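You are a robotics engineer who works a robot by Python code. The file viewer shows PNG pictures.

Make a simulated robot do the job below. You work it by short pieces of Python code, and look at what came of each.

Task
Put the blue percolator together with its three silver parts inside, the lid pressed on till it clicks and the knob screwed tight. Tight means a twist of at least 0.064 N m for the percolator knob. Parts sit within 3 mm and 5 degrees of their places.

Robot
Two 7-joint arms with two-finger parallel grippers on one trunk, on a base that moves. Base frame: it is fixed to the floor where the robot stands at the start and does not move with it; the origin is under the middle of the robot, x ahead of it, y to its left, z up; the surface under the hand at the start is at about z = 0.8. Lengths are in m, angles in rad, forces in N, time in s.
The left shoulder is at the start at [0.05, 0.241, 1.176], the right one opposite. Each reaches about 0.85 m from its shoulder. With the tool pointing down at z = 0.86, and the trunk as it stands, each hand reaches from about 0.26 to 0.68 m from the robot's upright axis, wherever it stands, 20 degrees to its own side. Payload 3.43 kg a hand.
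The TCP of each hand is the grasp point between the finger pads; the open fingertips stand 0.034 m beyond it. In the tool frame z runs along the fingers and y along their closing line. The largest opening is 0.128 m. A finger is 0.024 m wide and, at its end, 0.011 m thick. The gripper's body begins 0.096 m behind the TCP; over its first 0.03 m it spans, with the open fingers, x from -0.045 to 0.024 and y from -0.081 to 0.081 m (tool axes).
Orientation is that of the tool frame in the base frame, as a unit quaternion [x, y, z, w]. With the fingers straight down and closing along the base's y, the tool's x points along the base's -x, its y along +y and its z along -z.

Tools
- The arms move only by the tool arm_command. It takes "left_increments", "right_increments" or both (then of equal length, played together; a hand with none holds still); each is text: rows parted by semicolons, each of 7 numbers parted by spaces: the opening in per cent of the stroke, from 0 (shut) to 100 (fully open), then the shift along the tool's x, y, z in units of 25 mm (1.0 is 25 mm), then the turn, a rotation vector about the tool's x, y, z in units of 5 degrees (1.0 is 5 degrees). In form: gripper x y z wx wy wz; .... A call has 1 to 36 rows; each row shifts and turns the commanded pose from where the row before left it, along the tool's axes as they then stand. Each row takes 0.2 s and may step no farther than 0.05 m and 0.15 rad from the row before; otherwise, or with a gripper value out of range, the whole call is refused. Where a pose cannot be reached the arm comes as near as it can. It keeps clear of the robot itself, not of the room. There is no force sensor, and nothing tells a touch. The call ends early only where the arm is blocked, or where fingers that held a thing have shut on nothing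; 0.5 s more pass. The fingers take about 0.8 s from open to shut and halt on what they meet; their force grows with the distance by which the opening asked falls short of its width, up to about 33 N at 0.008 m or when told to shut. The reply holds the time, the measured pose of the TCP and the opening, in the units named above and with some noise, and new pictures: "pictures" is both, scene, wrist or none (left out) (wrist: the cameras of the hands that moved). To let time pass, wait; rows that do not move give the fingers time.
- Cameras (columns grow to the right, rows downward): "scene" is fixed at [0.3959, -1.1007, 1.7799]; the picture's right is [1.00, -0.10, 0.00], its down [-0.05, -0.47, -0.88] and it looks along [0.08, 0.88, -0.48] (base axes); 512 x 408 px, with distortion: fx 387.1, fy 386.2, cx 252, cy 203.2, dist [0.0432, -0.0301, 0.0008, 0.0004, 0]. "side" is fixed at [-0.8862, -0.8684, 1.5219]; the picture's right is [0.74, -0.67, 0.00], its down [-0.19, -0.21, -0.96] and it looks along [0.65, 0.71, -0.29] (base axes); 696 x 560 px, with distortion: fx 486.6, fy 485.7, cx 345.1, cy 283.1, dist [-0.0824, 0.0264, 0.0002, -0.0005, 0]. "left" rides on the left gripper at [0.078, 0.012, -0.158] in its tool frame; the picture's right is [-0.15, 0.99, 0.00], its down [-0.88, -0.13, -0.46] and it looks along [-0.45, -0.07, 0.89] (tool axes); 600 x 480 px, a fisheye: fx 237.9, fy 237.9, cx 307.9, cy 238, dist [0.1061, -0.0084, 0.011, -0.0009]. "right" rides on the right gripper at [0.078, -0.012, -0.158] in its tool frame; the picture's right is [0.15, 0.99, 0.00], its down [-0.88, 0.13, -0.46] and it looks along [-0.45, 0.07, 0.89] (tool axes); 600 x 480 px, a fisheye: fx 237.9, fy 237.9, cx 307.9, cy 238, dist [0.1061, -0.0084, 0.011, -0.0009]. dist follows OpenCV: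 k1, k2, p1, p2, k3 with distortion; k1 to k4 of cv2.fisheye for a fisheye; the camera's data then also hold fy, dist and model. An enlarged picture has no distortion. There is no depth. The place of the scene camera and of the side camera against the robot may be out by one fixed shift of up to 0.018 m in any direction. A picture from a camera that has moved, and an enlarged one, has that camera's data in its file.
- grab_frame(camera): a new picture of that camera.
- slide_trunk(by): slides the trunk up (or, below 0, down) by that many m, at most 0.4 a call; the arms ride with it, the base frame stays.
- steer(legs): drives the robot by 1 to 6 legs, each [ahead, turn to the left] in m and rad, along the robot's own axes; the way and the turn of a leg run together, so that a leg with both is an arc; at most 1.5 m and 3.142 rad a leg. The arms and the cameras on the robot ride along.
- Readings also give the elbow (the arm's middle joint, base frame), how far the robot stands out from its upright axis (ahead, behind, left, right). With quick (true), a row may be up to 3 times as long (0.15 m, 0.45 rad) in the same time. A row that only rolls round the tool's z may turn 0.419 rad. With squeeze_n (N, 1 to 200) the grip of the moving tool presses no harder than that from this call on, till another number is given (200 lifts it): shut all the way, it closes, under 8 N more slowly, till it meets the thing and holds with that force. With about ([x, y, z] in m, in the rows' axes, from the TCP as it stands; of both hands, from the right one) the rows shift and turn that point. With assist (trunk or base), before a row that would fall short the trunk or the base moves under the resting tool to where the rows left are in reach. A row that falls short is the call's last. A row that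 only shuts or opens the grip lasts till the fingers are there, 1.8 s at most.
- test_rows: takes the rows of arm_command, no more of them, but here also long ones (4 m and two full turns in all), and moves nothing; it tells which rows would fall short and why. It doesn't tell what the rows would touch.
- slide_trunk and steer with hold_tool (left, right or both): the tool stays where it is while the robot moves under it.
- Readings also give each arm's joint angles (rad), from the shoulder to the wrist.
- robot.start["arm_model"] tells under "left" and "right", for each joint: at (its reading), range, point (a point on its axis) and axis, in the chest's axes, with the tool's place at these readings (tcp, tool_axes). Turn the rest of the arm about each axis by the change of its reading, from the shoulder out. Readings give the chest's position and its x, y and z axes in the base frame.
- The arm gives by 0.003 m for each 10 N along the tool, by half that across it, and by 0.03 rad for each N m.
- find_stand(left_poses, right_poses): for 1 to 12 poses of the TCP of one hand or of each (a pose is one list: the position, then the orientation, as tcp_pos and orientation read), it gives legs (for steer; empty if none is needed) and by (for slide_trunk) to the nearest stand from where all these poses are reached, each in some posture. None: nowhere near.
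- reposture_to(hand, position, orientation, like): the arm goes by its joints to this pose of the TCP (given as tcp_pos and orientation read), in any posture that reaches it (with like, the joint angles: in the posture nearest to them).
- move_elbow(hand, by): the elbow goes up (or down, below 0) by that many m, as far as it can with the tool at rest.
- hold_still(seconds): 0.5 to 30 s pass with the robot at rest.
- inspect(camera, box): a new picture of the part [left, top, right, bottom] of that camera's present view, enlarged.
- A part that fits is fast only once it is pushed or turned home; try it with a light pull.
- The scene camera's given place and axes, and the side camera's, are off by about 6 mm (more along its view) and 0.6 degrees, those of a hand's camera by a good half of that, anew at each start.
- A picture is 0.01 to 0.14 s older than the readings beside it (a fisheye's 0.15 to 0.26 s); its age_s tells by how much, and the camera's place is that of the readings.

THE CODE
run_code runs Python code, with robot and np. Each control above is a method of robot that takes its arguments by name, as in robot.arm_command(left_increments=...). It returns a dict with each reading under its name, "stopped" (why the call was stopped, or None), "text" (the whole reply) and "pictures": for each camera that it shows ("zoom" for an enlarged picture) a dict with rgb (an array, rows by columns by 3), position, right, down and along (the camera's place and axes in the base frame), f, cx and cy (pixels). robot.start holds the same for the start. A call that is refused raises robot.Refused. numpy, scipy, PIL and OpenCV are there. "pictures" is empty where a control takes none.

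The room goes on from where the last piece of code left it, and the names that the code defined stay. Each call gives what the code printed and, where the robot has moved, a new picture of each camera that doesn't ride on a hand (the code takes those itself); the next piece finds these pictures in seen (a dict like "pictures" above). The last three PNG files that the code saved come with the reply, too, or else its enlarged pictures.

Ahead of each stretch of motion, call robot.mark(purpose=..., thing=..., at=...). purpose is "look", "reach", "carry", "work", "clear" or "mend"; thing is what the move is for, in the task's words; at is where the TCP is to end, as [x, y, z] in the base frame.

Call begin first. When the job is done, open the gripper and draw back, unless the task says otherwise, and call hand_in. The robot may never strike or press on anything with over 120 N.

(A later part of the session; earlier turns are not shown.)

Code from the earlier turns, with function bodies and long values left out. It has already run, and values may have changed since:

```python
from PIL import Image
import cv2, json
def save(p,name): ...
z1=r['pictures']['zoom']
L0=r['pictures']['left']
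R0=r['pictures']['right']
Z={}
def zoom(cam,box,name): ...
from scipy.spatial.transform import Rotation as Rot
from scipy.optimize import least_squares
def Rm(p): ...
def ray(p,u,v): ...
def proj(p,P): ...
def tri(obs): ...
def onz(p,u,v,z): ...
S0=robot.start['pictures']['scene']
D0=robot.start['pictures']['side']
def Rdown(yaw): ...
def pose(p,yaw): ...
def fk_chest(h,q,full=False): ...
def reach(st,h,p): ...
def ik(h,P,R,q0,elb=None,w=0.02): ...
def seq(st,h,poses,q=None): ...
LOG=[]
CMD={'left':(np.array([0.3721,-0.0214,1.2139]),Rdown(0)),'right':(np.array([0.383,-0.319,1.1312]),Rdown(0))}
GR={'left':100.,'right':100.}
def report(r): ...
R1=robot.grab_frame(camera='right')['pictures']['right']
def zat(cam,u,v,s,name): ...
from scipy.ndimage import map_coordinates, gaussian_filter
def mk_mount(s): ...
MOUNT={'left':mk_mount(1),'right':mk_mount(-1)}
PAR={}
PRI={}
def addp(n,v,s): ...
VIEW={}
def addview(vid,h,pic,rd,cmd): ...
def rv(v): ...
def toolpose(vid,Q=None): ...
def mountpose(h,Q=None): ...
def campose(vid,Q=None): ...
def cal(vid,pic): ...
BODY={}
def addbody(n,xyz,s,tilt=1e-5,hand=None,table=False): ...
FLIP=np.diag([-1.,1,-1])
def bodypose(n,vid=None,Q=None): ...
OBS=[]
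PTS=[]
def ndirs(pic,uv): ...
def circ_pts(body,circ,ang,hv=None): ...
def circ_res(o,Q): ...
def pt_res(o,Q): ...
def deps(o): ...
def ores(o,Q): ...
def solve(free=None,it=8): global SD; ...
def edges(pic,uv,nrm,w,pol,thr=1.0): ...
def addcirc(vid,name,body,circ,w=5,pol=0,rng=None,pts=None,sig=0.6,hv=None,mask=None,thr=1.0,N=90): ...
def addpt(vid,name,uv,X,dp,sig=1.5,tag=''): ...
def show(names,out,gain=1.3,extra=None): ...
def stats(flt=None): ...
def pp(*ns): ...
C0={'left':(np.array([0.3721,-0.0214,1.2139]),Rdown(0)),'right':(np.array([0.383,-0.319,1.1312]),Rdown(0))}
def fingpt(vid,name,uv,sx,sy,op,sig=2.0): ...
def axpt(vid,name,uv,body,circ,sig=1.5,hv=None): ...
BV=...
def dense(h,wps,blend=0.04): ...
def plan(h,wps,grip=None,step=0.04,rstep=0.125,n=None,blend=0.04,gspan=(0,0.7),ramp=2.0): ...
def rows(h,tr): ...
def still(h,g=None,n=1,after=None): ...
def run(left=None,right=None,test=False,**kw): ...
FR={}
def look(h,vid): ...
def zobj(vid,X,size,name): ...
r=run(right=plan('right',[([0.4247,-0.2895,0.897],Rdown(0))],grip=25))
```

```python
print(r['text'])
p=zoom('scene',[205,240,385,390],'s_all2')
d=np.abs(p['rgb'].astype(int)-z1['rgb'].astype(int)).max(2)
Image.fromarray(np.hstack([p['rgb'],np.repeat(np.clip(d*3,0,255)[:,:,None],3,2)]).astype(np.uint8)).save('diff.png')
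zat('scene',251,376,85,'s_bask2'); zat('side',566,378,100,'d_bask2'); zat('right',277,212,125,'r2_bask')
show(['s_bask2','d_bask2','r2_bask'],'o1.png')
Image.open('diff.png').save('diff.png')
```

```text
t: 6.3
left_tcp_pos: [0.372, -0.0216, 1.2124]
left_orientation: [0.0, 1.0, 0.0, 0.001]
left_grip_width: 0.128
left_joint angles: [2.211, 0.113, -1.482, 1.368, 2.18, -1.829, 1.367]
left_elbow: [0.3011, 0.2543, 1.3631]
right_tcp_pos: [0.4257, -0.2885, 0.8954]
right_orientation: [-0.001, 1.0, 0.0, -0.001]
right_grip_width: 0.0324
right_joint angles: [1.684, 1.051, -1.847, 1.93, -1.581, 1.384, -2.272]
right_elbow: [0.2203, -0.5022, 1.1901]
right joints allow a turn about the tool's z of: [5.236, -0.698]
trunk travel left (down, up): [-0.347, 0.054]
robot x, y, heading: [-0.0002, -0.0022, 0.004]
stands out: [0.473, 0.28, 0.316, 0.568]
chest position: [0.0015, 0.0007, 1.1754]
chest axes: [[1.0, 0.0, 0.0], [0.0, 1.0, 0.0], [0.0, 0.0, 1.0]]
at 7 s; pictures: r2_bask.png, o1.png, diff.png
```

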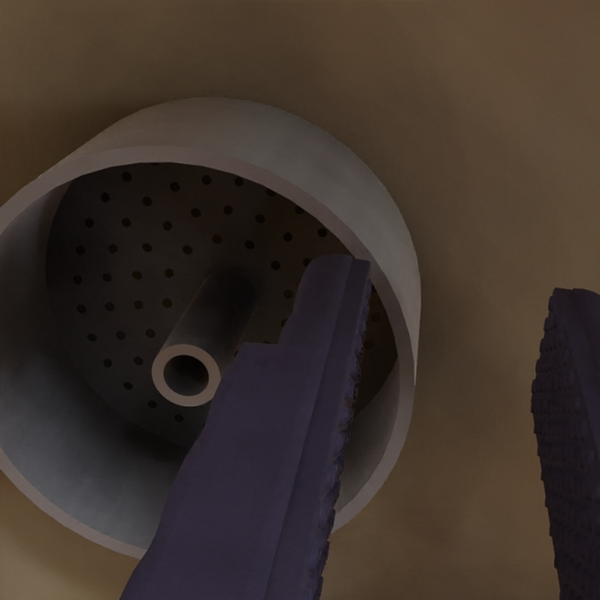

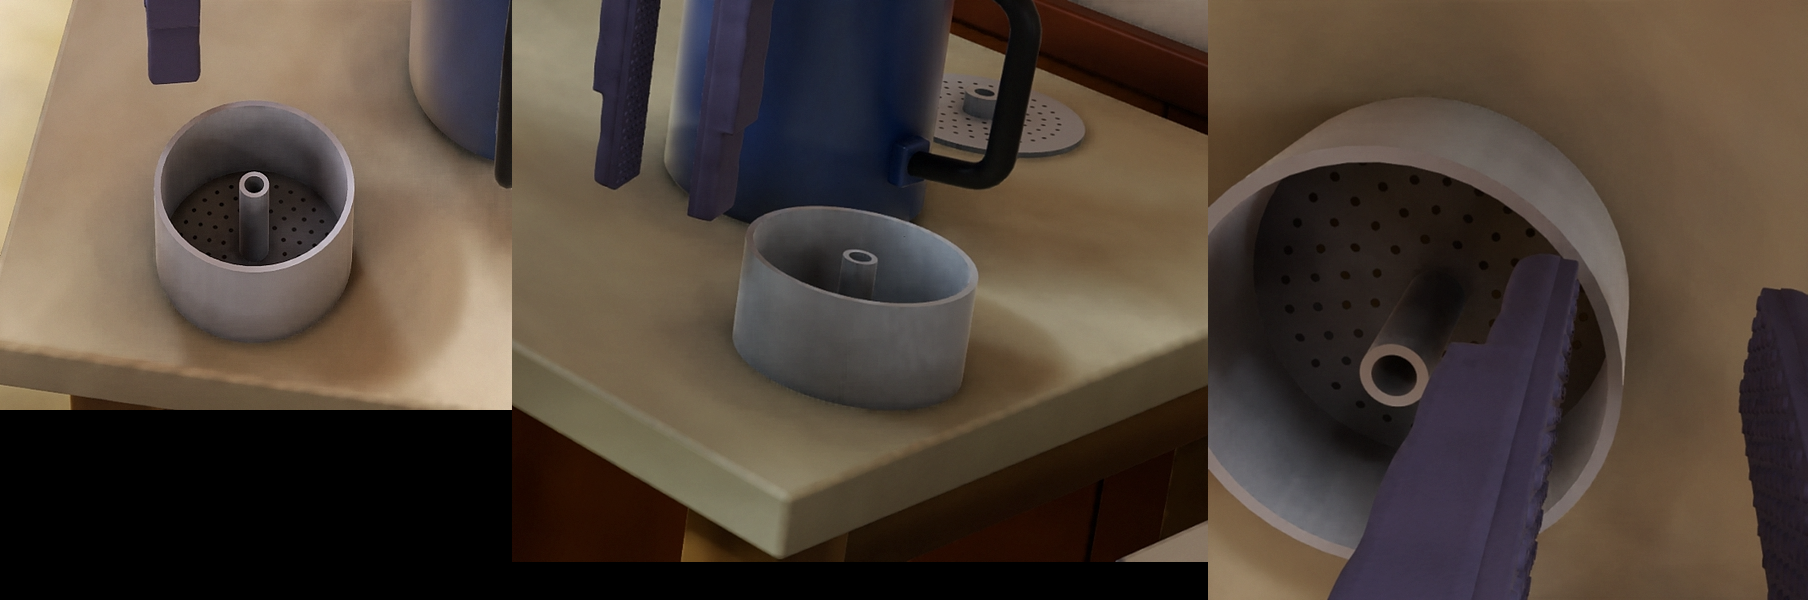

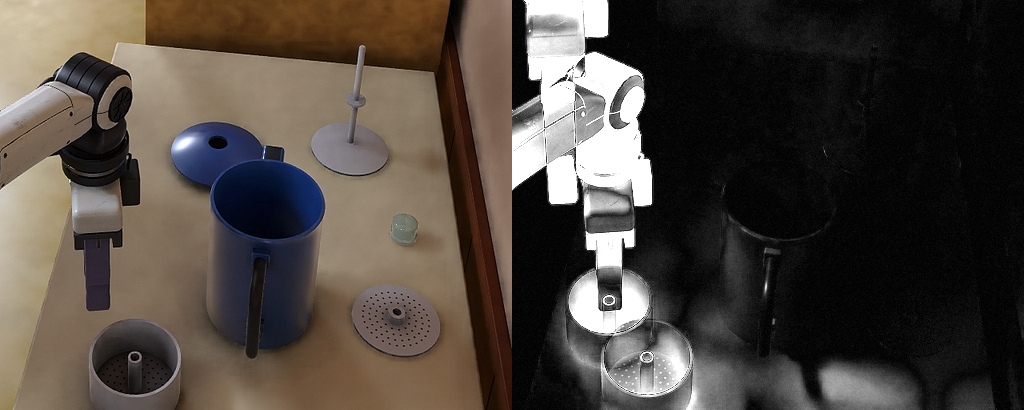

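```python
X,e=tri([(cal('scene',Z['s_bask2']),254,184),(cal('side',Z['d_bask2']),348,258),(cal('R2',Z['r2_bask']),186.5,375)]); print(X,e)
addbody('bask2',[X[0],X[1],0],[0.01,0.01,1e-5],table=True)
look('left','L2'); zobj('L2',X,0.2,'l2_bask')
BV2=[('scene','s_bask2',None),('side','d_bask2',None),('R2','r2_bask',lambda u,v: not(v>245 and u>300-(v-245)*0.58 and u<380))]
for k in range(2):
    for vid,name,m in BV2:
        addcirc(vid,name,'bask2','b_out',w=4,pol=[0.5,0,-1],mask=m); addcirc(vid,name,'bask2','b_hole',w=4,pol=1,N=40); addcirc(vid,name,'bask2','b_in',w=4,pol=1,thr=2,mask=m)
    addcirc('R2','r2_bask','bask2','b_bot',w=5,pol=[0.5,0,-1],rng=[(100,220)])
    solve()
fingpt('R2','r2_tube',(157,194),1,-1,0.032,sig=4); fingpt('R2','r2_tube',(501,244),1,1,0.032,sig=4)
solve()
stats(['bask2','r2_']); pp('b_bask2','tz','m_right','c_b_tube','v_R2','fing'); print(toolpose('R2')[0]-CMD['right'][0])
show(['s_bask2','r2_bask','l2_bask'],'o1.png')
```

```text
[ 0.4609 -0.3538  0.8367] [0.0023, 0.0119, 0.0122]
no edges r2_bask b_out
no edges r2_bask b_hole
no edges r2_bask b_hole
no edges r2_bask b_in
s_bask2 bask2 b_out 15 mean -0.43 mad 2.03
s_bask2 bask2 b_hole 26 mean -0.26 mad 0.84
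s_bask2 bask2 b_in 22 mean -0.32 mad 2.09
d_bask2 bask2 b_out 20 mean 0.74 mad 1.72
d_bask2 bask2 b_hole 15 mean -0.17 mad 1.08
d_bask2 bask2 b_in 23 mean -0.59 mad 1.69
r2_bask bask2 b_out 3 mean 0.51 mad 0.51
r2_bask bask2 b_bot 12 mean -0.43 mad 0.96
r2_tube f1-1 [1.4 2. ]
r2_tube f11 [1.6 1.1]
b_bask2 [ 460.69 -353.66    0.      0.      0.  ] +- [0.68 0.52 0.01 0.01 0.01]
tz [797.37] +- [1.52]
m_right [-5.11 -0.06  6.2  -1.78  7.87 -0.79] +- [0.54 0.52 0.94 2.14 2.24 1.8 ]
c_b_tube [ 7.09 49.41] +- [0.04 0.21]
v_R2 [-0.14 -0.81  0.35  0.45  1.29 -0.24] +- [0.45 0.41 0.55 1.43 1.37 1.49]
fing [11.77  0.87 33.97] +- [0.09 0.27 0.49]
[0.0003 0.0002 0.0001]
at 7 s; pictures: L2.png, l2_bask.png, o1.png
```

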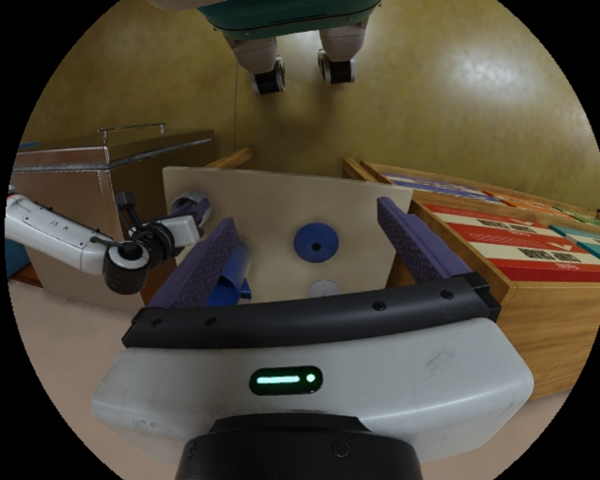

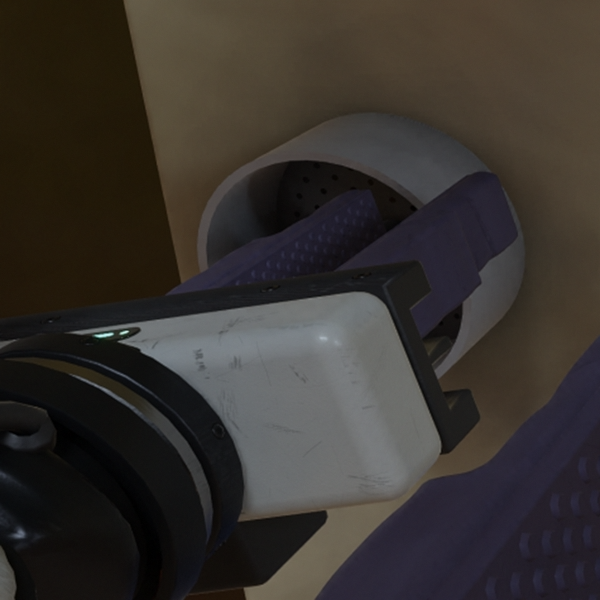

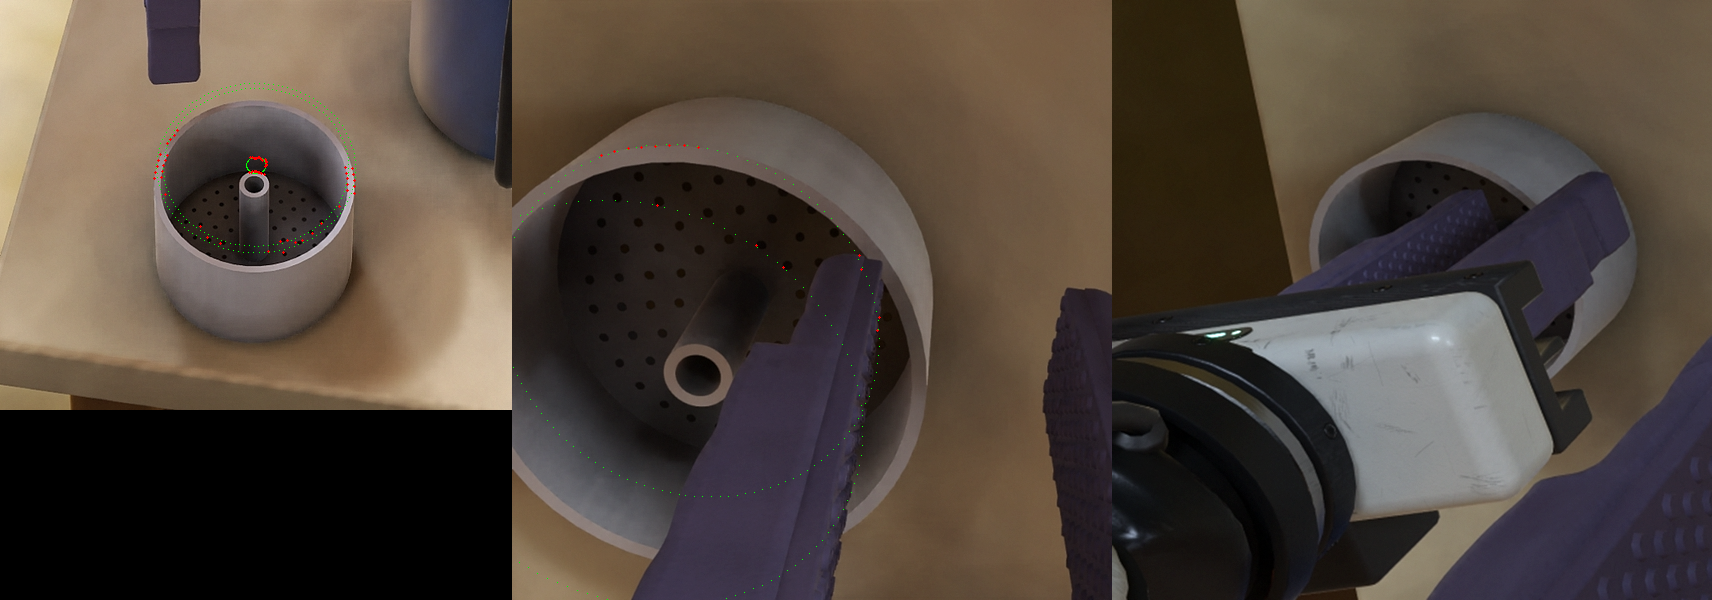

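```python
OBS[:]=[o for o in OBS if o['body']!='bask2']; solve()
zt=PAR['tz'][0]+PAR['c_b_tube'][1]
for vid,n,uv in [('scene','s_bask2',(254,184)),('side','d_bask2',(348,258)),('R2','r2_bask',(186.5,375))]:
    print(n,onz(cal(vid,Z[n]),*uv,zt),{k:v for k,v in Z[n].items() if k in('f','cx','cy','age_s','position','along','right')})
print('first fisheye',onz(cal('R2',FR['R2']),262,228,zt),onz(cal('R2',FR['R2']),277,213,zt),FR['R2']['age_s'])
p=robot.grab_frame(camera='right')['pictures']['right']
Image.fromarray(np.hstack([FR['R2']['rgb'],p['rgb']])).save('o1.png')
```

```text
s_bask2 [ 0.4593 -0.3648  0.8473] {'position': array([ 0.3959, -1.1007,  1.7799]), 'right': array([ 0.9954, -0.0958,  0.    ]), 'along': array([ 0.0843,  0.8755, -0.4758]), 'f': 2316.9, 'cx': 262.0, 'cy': -810.8, 'age_s': 0.026}
d_bask2 [ 0.4577 -0.3655  0.8473] {'position': array([-0.8862, -0.8684,  1.5219]), 'right': array([ 0.7385, -0.6742,  0.    ]), 'along': array([ 0.6456,  0.7072, -0.2882]), 'f': 3181.5, 'cx': -1130.4, 'cy': -356.3, 'age_s': 0.042}
r2_bask [ 0.4483 -0.3407  0.8473] {'position': array([ 0.3468, -0.2991,  1.0568]), 'right': array([-0.1488,  0.9888, -0.0002]), 'along': array([ 0.4513,  0.0679, -0.8898]), 'f': 1065.9, 'cx': 450.8, 'cy': 427.1, 'age_s': 0.182}
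first fisheye [ 0.4481 -0.329   0.8473] [ 0.4311 -0.3164  0.8473] 0.181
at 7 s; pictures: o1.png
```

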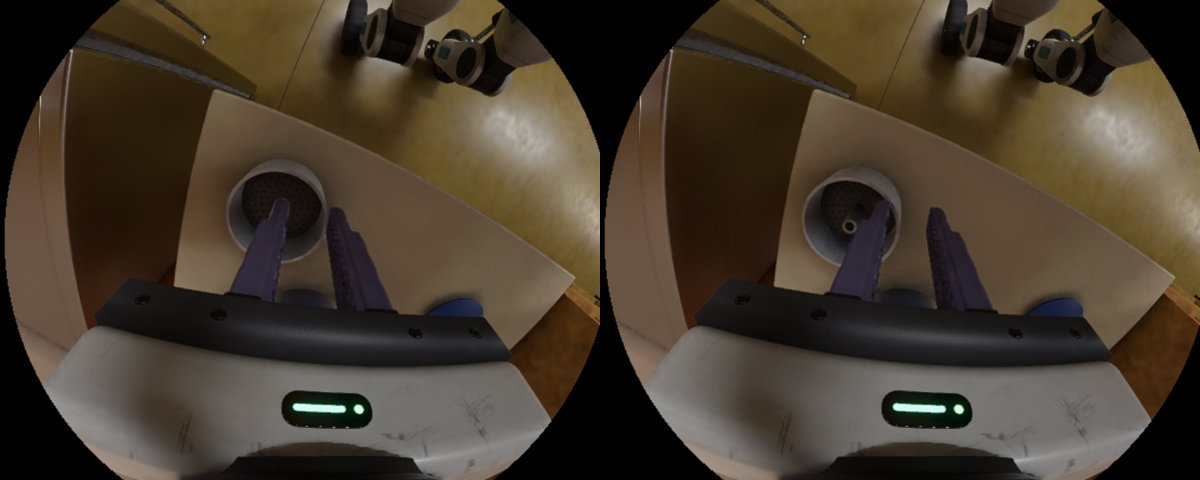

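```python
r=robot.hold_still(seconds=0.5); report(r)
look('right','R3')
zat('scene',251,376,85,'s_bask3'); zat('side',566,378,100,'d_bask3'); zobj('R3',[0.459,-0.365,0.84],0.13,'r3_bask')
show(['s_bask3','d_bask3','r3_bask'],'o1.png')
```

```text
t 7.1 stopped None chest [0.0015, 0.0007, 1.1754] base [-0.0002, -0.0022, 0.004]
  left [ 0.372  -0.0216  1.2123] err mm [-0.1 -0.2 -1.6] rot mrad [ 0. -2.  0.] grip 0.128 q [2.211, 0.113, -1.482, 1.368, 2.18, -1.829, 1.367] elbow [0.2981, 0.2531, 1.3623]
  right [ 0.4258 -0.2886  0.8959] err mm [ 1.1  0.9 -1.1] rot mrad [0. 0. 2.] grip 0.0324 q [1.684, 1.051, -1.847, 1.93, -1.581, 1.386, -2.272] elbow [0.2203, -0.5022, 1.1901]
at 7 s; pictures: scene, side, d_bask3.png, r3_bask.png, o1.png
```

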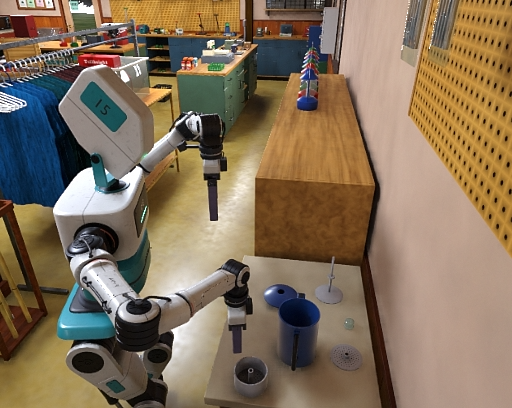

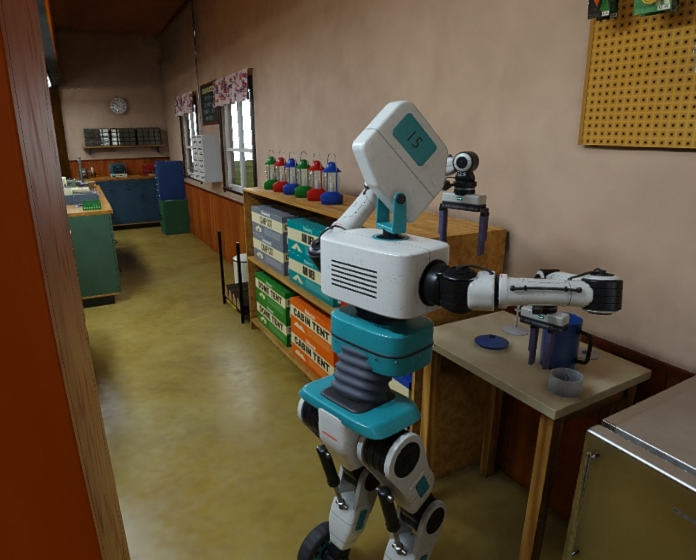

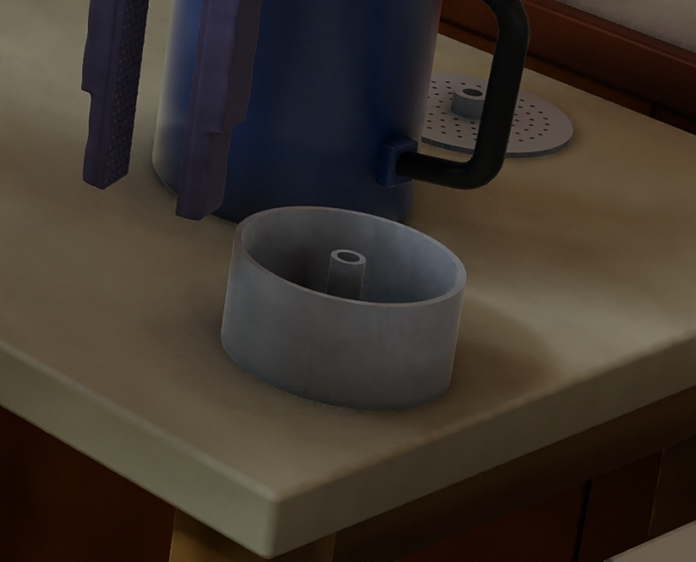

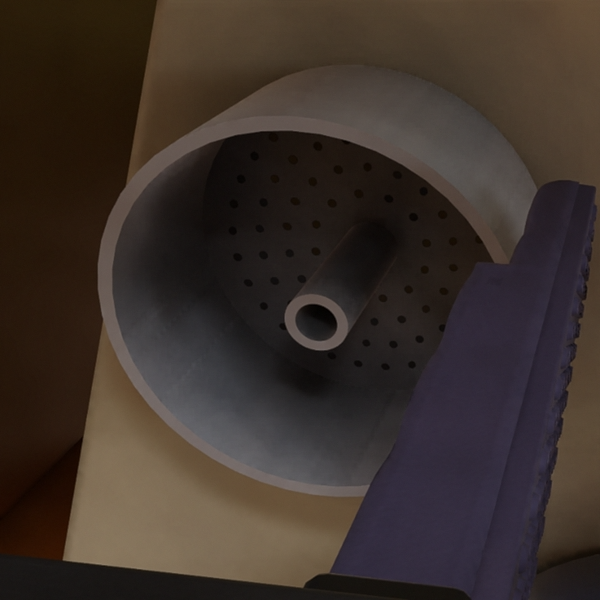

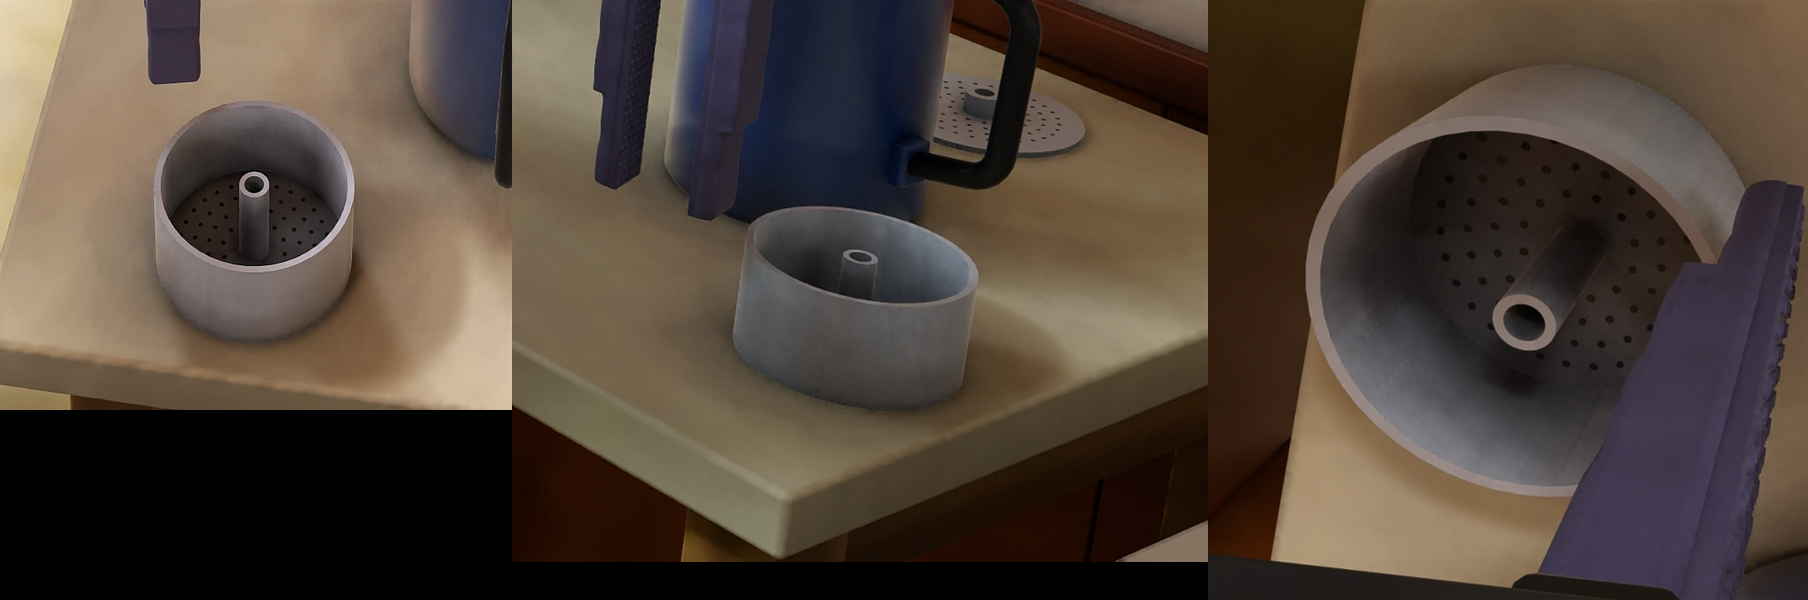

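```python
X,e=tri([(cal('scene',Z['s_bask3']),254,184),(cal('side',Z['d_bask3']),348,258),(cal('R3',Z['r3_bask']),316.5,322)]); print(X,e)
addbody('bask2',[X[0],X[1],0],[0.01,0.01,1e-5],table=True)
axpt('scene','s_bask3',(254,184),'bask2','b_tube'); axpt('side','d_bask3',(348,258),'bask2','b_tube'); axpt('R3','r3_bask',(316.5,322),'bask2','b_tube'); solve()
BV2=[('scene','s_bask3',None),('side','d_bask3',None),('R3','r3_bask',lambda u,v: not(v>250 and u>465-(v-260)*0.5))]
for k in range(2):
    for vid,name,m in BV2:
        addcirc(vid,name,'bask2','b_out',w=4,pol=[0.5,0,-1],mask=m); addcirc(vid,name,'bask2','b_hole',w=4,pol=1,N=40); addcirc(vid,name,'bask2','b_in',w=4,pol=1,thr=2,mask=m)
    addcirc('R3','r3_bask','bask2','b_bot',w=5,pol=[0.5,0,-1],rng=[(100,220)])
    solve()
stats(['bask3','r3_','r2_']); pp('b_bask2','tz','m_right','c_b_tube','v_R3','fing'); print(toolpose('R3')[0]-CMD['right'][0])
show(['s_bask3','r3_bask'],'o1.png')
```

```text
[ 0.4594 -0.3647  0.8469] [0.0003, 0.0004, 0.0003]
s_bask3 bask2 b_out 84 mean -0.04 mad 0.10
s_bask3 bask2 b_hole 40 mean -0.02 mad 0.02
s_bask3 bask2 b_in 83 mean -0.02 mad 0.06
d_bask3 bask2 b_out 75 mean -0.05 mad 0.10
d_bask3 bask2 b_hole 40 mean -0.13 mad 0.13
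d_bask3 bask2 b_in 84 mean -0.08 mad 0.15
r3_bask bask2 b_out 48 mean -0.07 mad 0.14
r3_bask bask2 b_hole 40 mean 0.06 mad 0.06
r3_bask bask2 b_in 60 mean 0.07 mad 0.07
r3_bask bask2 b_bot 26 mean -0.02 mad 0.06
r2_tube f1-1 [1.1 2. ]
r2_tube f11 [1.1 1.2]
s_bask3 bask2b_tube [-0.3  0.1]
d_bask3 bask2b_tube [-0.1 -1.5]
r3_bask bask2b_tube [-0.7  0.1]
b_bask2 [ 459.37 -364.71    0.      0.      0.  ] +- [0.6  0.45 0.01 0.01 0.01]
tz [798.04] +- [1.3]
m_right [-4.22  0.35  6.45  0.1   3.25 -0.36] +- [0.49 0.42 0.93 1.66 1.88 1.74]
c_b_tube [ 7.08 49.4 ] +- [0.03 0.2 ]
v_R3 [-0.09  0.09  0.02  0.52  0.29 -0.03] +- [0.44 0.4  0.48 1.34 1.26 1.48]
fing [11.79  0.86 33.95] +- [0.09 0.27 0.49]
[0.0004 0.001  0.0001]
at 7 s; pictures: o1.png
```

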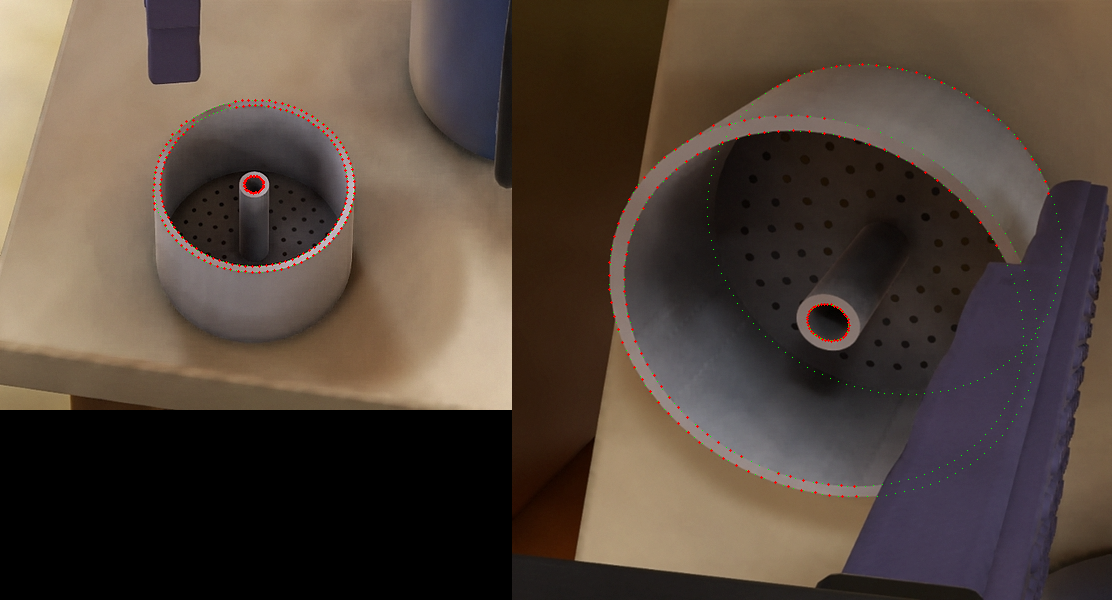

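```python
b=PAR['b_bask2'][:2]-[0.0004,0.0008]
robot.mark(purpose='reach',thing='silver basket',at=[float(b[0]),float(b[1]),0.854])
r=run(right=plan('right',[([b[0],b[1],0.902],None),([b[0],b[1],0.854],None)],step=0.018,blend=0.018))
look('right','R4'); zobj('R4',[b[0],b[1],0.845],0.125,'r4_bask'); zobj('R4',[b[0],b[1],0.84],0.05,'r4_tube')
```

```text
t 9.2 stopped None chest [0.0015, 0.0007, 1.1754] base [-0.0002, -0.0022, 0.004]
  left [ 0.3721 -0.0216  1.2124] err mm [ 0.  -0.2 -1.5] rot mrad [ 0. -2.  0.] grip 0.128 q [2.211, 0.113, -1.482, 1.368, 2.18, -1.829, 1.367] elbow [0.2981, 0.2531, 1.3623]
  right [ 0.4589 -0.3658  0.8543] err mm [-0.1 -0.3  0.3] rot mrad [0. 2. 2.] grip 0.0324 q [1.58, 1.101, -1.85, 1.686, -1.599, 1.302, -2.559] elbow [0.2058, -0.5087, 1.1697]
at 9 s; pictures: scene, side, R4.png, r4_bask.png, r4_tube.png
```

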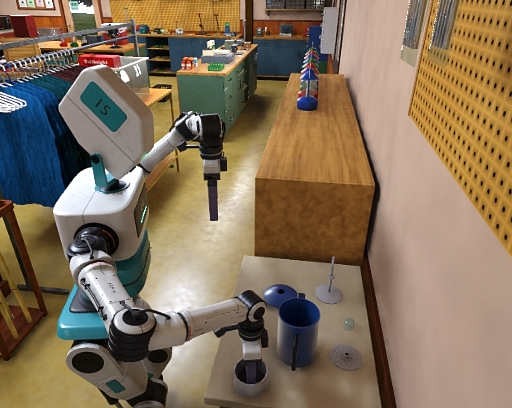

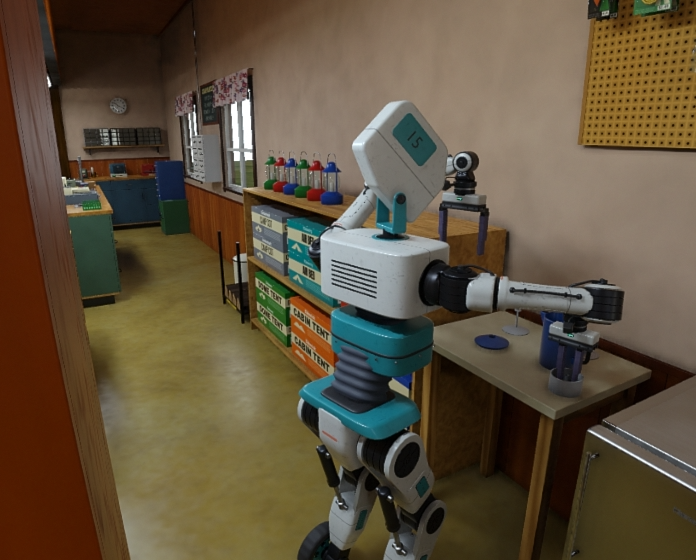

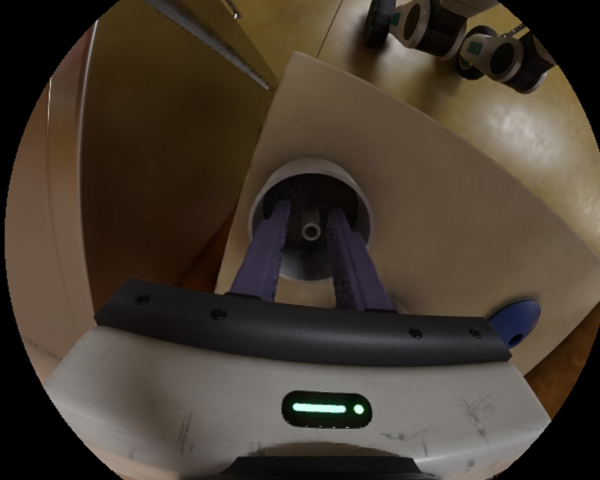

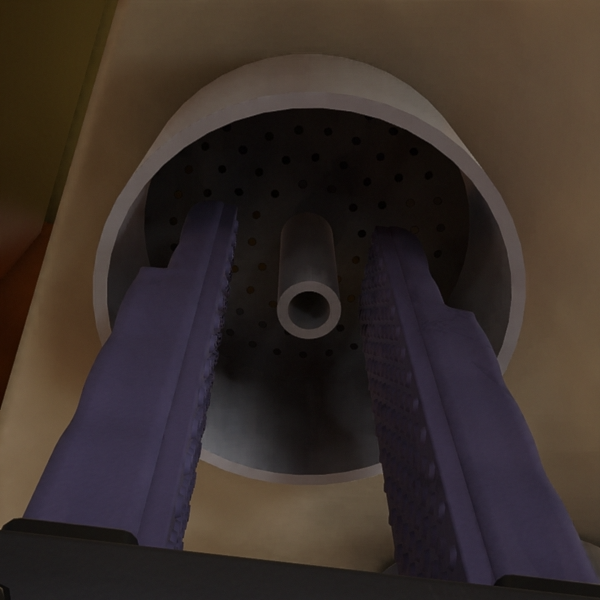

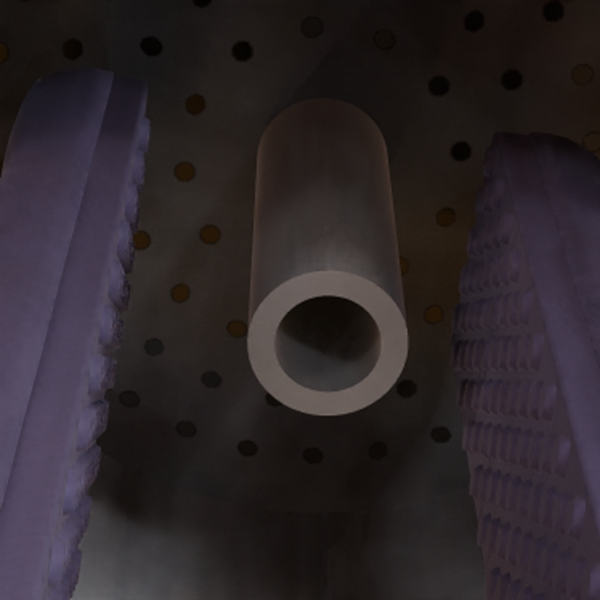

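```python
def polymask(*polys):
    ps=[np.array(p,np.float32) for p in polys]
    return lambda u,v: all(cv2.pointPolygonTest(p,(float(u),float(v)),True)<-6 for p in ps)
m=polymask([(190,200),(240,205),(180,560),(20,520),(135,268)],[(375,225),(420,235),(480,315),(595,590),(395,580),(362,300)])
for k in range(2):
    addcirc('R4','r4_bask','bask2','b_in',w=7,pol=1,thr=2,mask=m); addcirc('R4','r4_tube','bask2','b_hole',w=12,pol=1,N=40,sig=1)
    if k: addcirc('R4','r4_bask','bask2','b_out',w=4,pol=[0.5,0,-1],mask=m,rng=[(-120,120)]); addcirc('R4','r4_bask','bask2','b_bot',w=5,pol=[0.5,0,-1],rng=[(140,235)])
    solve()
stats(['r4_']); p,R=toolpose('R4'); print('tube in tool',R.T@(bodypose('bask2')[0]-p))
r=run(right=still('right',0))
print(r['right_grip_width'])
if 0.009<r['right_grip_width']<0.016:
    robot.mark(purpose='carry',thing='silver basket',at=[0.325,-0.32,1.09])
    c=CMD['right'][0]
    r=run(right=plan('right',[([c[0],c[1],0.95],None),([0.325,-0.32,1.09],None)],step=0.035,blend=0.05))
    look('right','R5'); zat('right',310,222,140,'r5_bask'); zat('right',310,222,70,'r5_tube')
```

```text
r4_bask bask2 b_in 62 mean -0.02 mad 0.13
r4_tube bask2 b_hole 40 mean 0.36 mad 0.36
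r4_bask bask2 b_out 32 mean -0.05 mad 0.17
r4_bask bask2 b_bot 24 mean -0.07 mad 0.14
tube in tool [-0.0008  0.002   0.0571]
t 10.2 stopped None chest [0.0015, 0.0007, 1.1754] base [-0.0002, -0.0022, 0.004]
  left [ 0.372  -0.0217  1.2123] err mm [-0.1 -0.3 -1.6] rot mrad [ 0. -2.  0.] grip 0.128 q [2.211, 0.113, -1.482, 1.368, 2.18, -1.829, 1.367] elbow [0.2981, 0.2531, 1.3623]
  right [ 0.4589 -0.3657  0.8542] err mm [-0.1 -0.2  0.2] rot mrad [0. 2. 2.] grip 0.0122 q [1.58, 1.101, -1.85, 1.686, -1.599, 1.302, -2.559] elbow [0.2058, -0.5087, 1.1697]
0.0122
t 12.8 stopped None chest [-0.0008, -0.0002, 1.1759] base [-0.0002, -0.0022, 0.004]
  left [ 0.372  -0.0216  1.2123] err mm [-0.1 -0.2 -1.6] rot mrad [ 0. -2.  0.] grip 0.128 q [2.21, 0.113, -1.482, 1.372, 2.18, -1.827, 1.368] elbow [0.2989, 0.254, 1.3637]
  right [ 0.3246 -0.3197  1.0902] err mm [-0.4  0.3  0.2] rot mrad [0. 2. 2.] grip 0.0122 q [2.091, 1.297, -1.595, 2.157, -1.178, 1.883, -2.224] elbow [0.1391, -0.5317, 1.2281]
at 13 s; pictures: scene, side, R5.png, r5_bask.png, r5_tube.png
```

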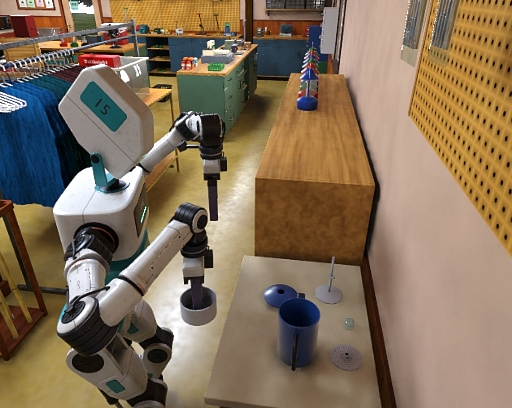

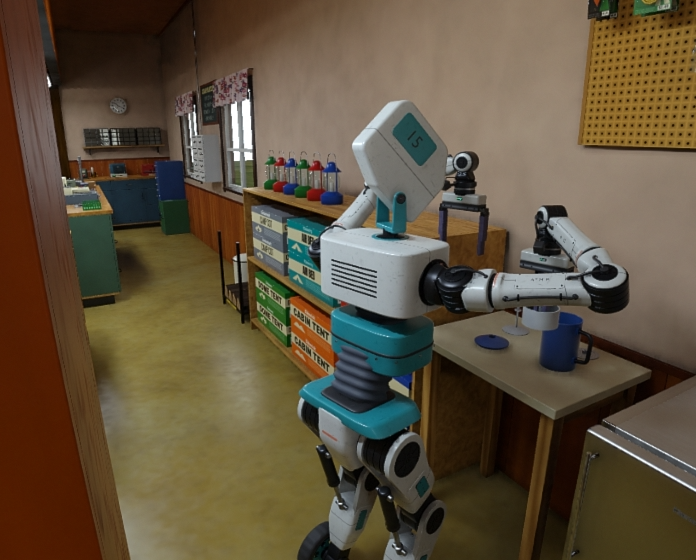

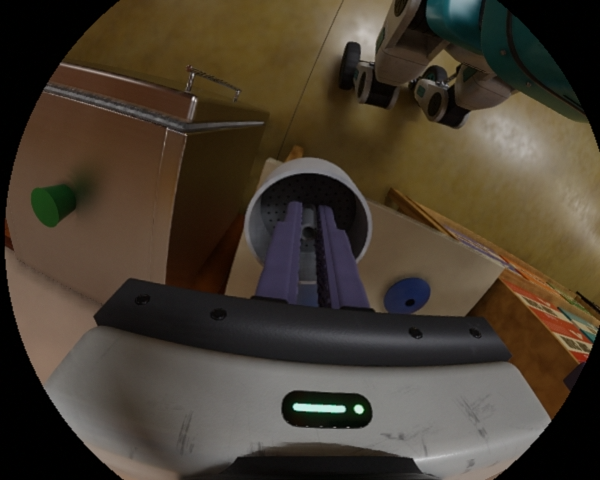

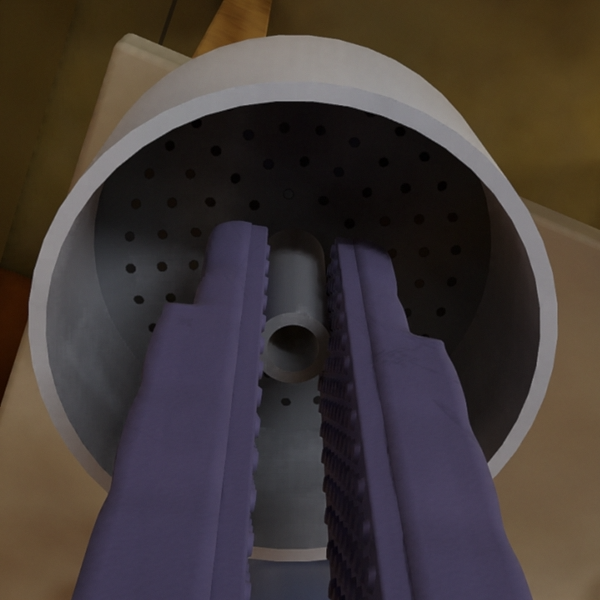

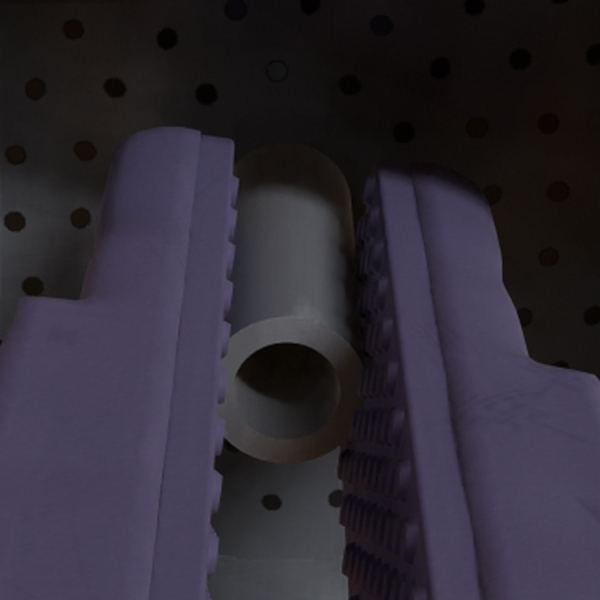

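```python
addbody('hb',[-0.0008,0.0,0.0571],[0.002,0.0003,0.002],tilt=0.02,hand='right')
MB=polymask([(208,222),(268,226),(250,600),(70,600),(160,305)],[(328,242),(392,250),(447,340),(530,600),(322,600)])
Xb=bodypose('hb','R5')[0]+[0,0,0.025]
zobj('scene',Xb,0.15,'s5_bask'); zobj('side',Xb,0.15,'d5_bask'); zobj('R5',bodypose('lid')[0],0.18,'r5_lid')
for k in range(2):
    addcirc('R5','r5_bask','hb','b_in',w=7,pol=1,thr=2,mask=MB); addcirc('R5','r5_tube','hb','b_hole',w=10,pol=1,N=40,sig=1,thr=0.5)
    if k: addcirc('R5','r5_bask','hb','b_out',w=4,pol=[0.5,0,-1],mask=MB,rng=[(-120,120)]); addcirc('R5','r5_bask','hb','b_bot',w=5,pol=[0.5,0,-1],rng=[(140,235)])
    solve()
addcirc('scene','s5_bask','hb','b_bot',w=5,pol=[1,0,-1],rng=[(200,350)],hv='R5'); addcirc('scene','s5_bask','hb','b_in',w=4,pol=1,rng=[(150,400)],hv='R5',thr=2)
addcirc('side','d5_bask','hb','b_bot',w=6,pol=0,rng=[(130,280)],hv='R5')
addcirc('R5','r5_lid','lid','l_out',w=6,pol=[1,0,-0.5])
OBS[:]=[o for o in OBS if not(o['name']=='d_stem' and o['circ']=='l_out')]
solve(); stats(['5_']); pp('b_hb','m_right','m_left','m_scene','tz','b_lid','c_l_out','c_b_out','b_stem','b_pot')
show(['s5_bask','d5_bask','r5_lid'],'o1.png')
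```

```text
r5_bask hb b_in 66 mean 0.04 mad 0.13
r5_tube hb b_hole 38 mean 0.23 mad 0.51
r5_bask hb b_out 36 mean -0.08 mad 0.15
r5_bask hb b_bot 24 mean -0.03 mad 0.10
s5_bask hb b_bot 22 mean -0.09 mad 0.14
s5_bask hb b_in 60 mean 0.10 mad 0.16
d5_bask hb b_bot 38 mean -0.02 mad 0.06
r5_lid lid l_out 52 mean 0.37 mad 0.79
b_hb [-0.8  -0.04 55.95 -1.15 -0.17] +- [0.34 0.12 0.88 1.9  1.48]
m_right [-4.16  0.37  6.74 -0.06  2.54  0.18] +- [0.4  0.28 0.83 1.13 1.28 1.42]
m_left [ 1.46  1.15 -4.02 -2.5   4.35 -6.81] +- [0.53 0.51 0.9  2.02 2.02 1.51]
m_scene [ 0.23  7.61  6.19 -7.65 -1.92  7.  ] +- [1.85 1.55 1.73 0.96 1.   1.81]
tz [797.45] +- [1.03]
b_lid [598.76 -27.64   0.     0.     0.  ] +- [0.8  0.61 0.01 0.01 0.01]
c_l_out [61.92  9.52] +- [0.13 0.46]
c_b_out [47.18 50.48] +- [0.08 0.15]
b_stem [779.43 -25.47   0.     0.     0.  ] +- [1.05 0.78 0.01 0.01 0.01]
b_pot [ 609.21 -270.52    0.      0.      0.  ] +- [0.64 0.49 0.01 0.01 0.01]
at 13 s; pictures: d5_bask.png, r5_lid.png, o1.png
```

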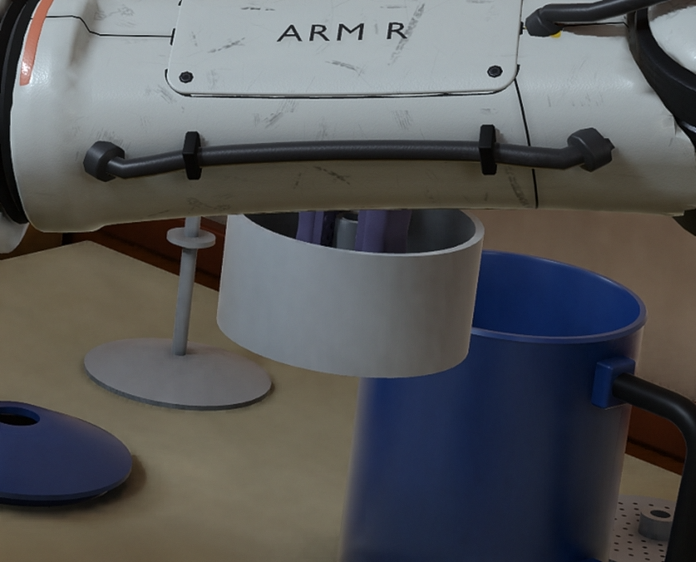

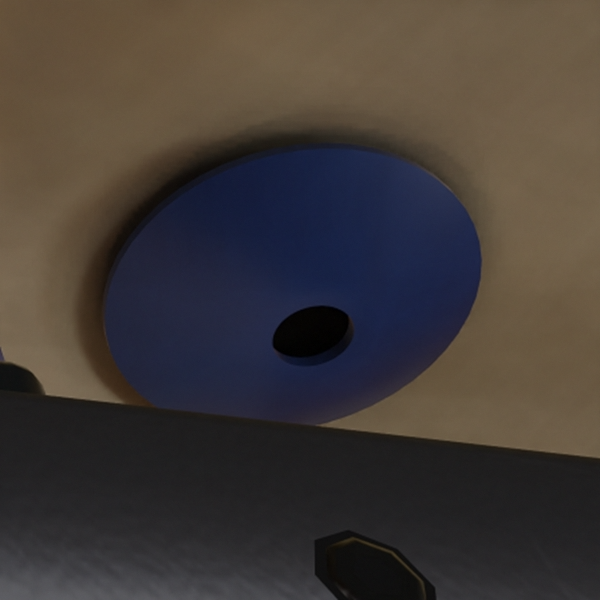

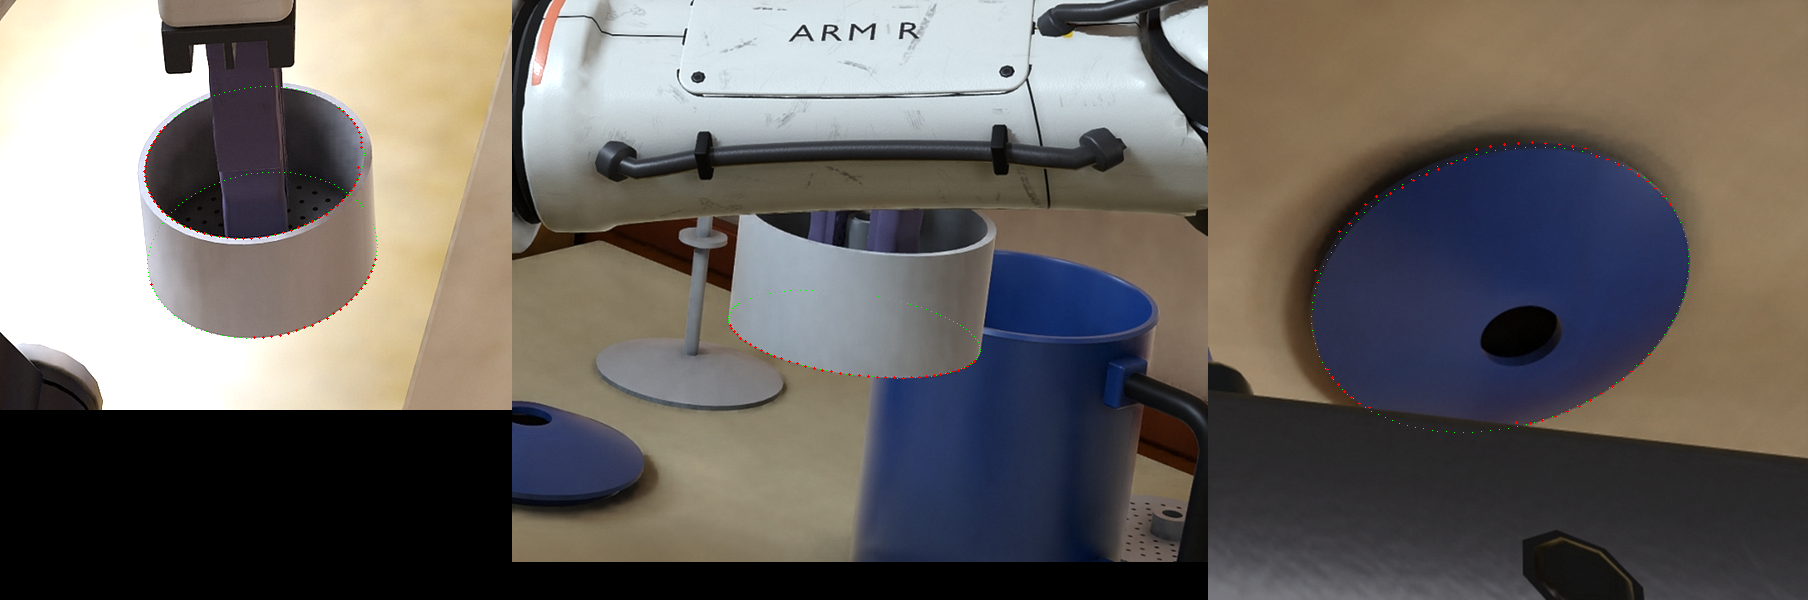

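```python
def drive(legs,s=(0,0,0)):
    x,y,t=s
    for d,a in legs:
        k=np.sinc(a/2/np.pi); x+=d*k*np.cos(t+a/2); y+=d*k*np.sin(t+a/2); t+=a
    return np.array([x,y,t])
s=least_squares(lambda v: drive([(0.05,v[0]),(v[1],v[2])])-[0.205,-0.128,-0.26],[-0.7,0.2,0.4]).x
legs=[[0.05,round(float(s[0]),3)],[round(float(s[1]),4),round(float(s[2]),3)]]; print(legs)
robot.mark(purpose='reach',thing='silver stem',at=[0.779,-0.0255,0.962])
r=robot.steer(legs=legs); print(r['text'])
ca=np.array(r['chest axes']); th=np.arctan2(ca[0][1],ca[0][0]); cp=np.array(r['chest position']); print(th,cp)
Rb=Rot.from_euler('z',th)
for h in CMD: CMD[h]=(Rb.apply(CMD[h][0])+[cp[0],cp[1],0],Rb*CMD[h][1])
report(r)
look('left','L6'); look('right','R6')
```

```text
[[0.05, -0.908], [0.1971, 0.648]]
t: 21.6
left_tcp_pos: [0.5266, -0.2736, 1.2128]
left_orientation: [0.173, 0.985, -0.001, 0.0]
left_grip_width: 0.128
left_joint angles: [2.21, 0.113, -1.48, 1.372, 2.178, -1.827, 1.368]
left_elbow: [0.5549, 0.0128, 1.3633]
right_tcp_pos: [0.3807, -0.5391, 1.09]
right_orientation: [0.171, 0.985, 0.0, 0.0]
right_grip_width: 0.0122
right_joint angles: [2.087, 1.299, -1.592, 2.157, -1.18, 1.881, -2.227]
right_elbow: [0.1329, -0.6756, 1.2276]
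trunk travel left (down, up): [-0.347, 0.054]
robot x, y, heading: [0.1815, -0.1293, -0.349]
stands out: [0.417, 0.28, 0.316, 0.597]
chest position: [0.1846, -0.1256, 1.1764]
chest axes: [[0.9395, -0.3425, 0.0], [0.3425, 0.9395, 0.0], [0.0, 0.0, 1.0]]
stopped in leg 2: the robot was blocked (the scanner: something stands in the base's way); the commanded pose is now the measured one
-0.34958265704316277 [ 0.1846 -0.1256  1.1764]
t 21.6 stopped stopped in leg 2: the robot was blocked (the scanner: something stands in the base's way); the commanded pose is now the measured one chest [0.1846, -0.1256, 1.1764] base [0.1815, -0.1293, -0.349]
  left [ 0.5266 -0.2736  1.2128] err mm [-0.3 -0.4 -1.1] rot mrad [-2.   0.3  1.9] grip 0.128 q [2.21, 0.113, -1.48, 1.372, 2.178, -1.827, 1.368] elbow [0.5549, 0.0128, 1.3633]
  right [ 0.3807 -0.5391  1.09  ] err mm [ 0.4 -1.5  0. ] rot mrad [0.  0.  5.8] grip 0.0122 q [2.087, 1.299, -1.592, 2.157, -1.18, 1.881, -2.227] elbow [0.1329, -0.6756, 1.2276]
at 22 s; pictures: scene, side, L6.png, R6.png
```

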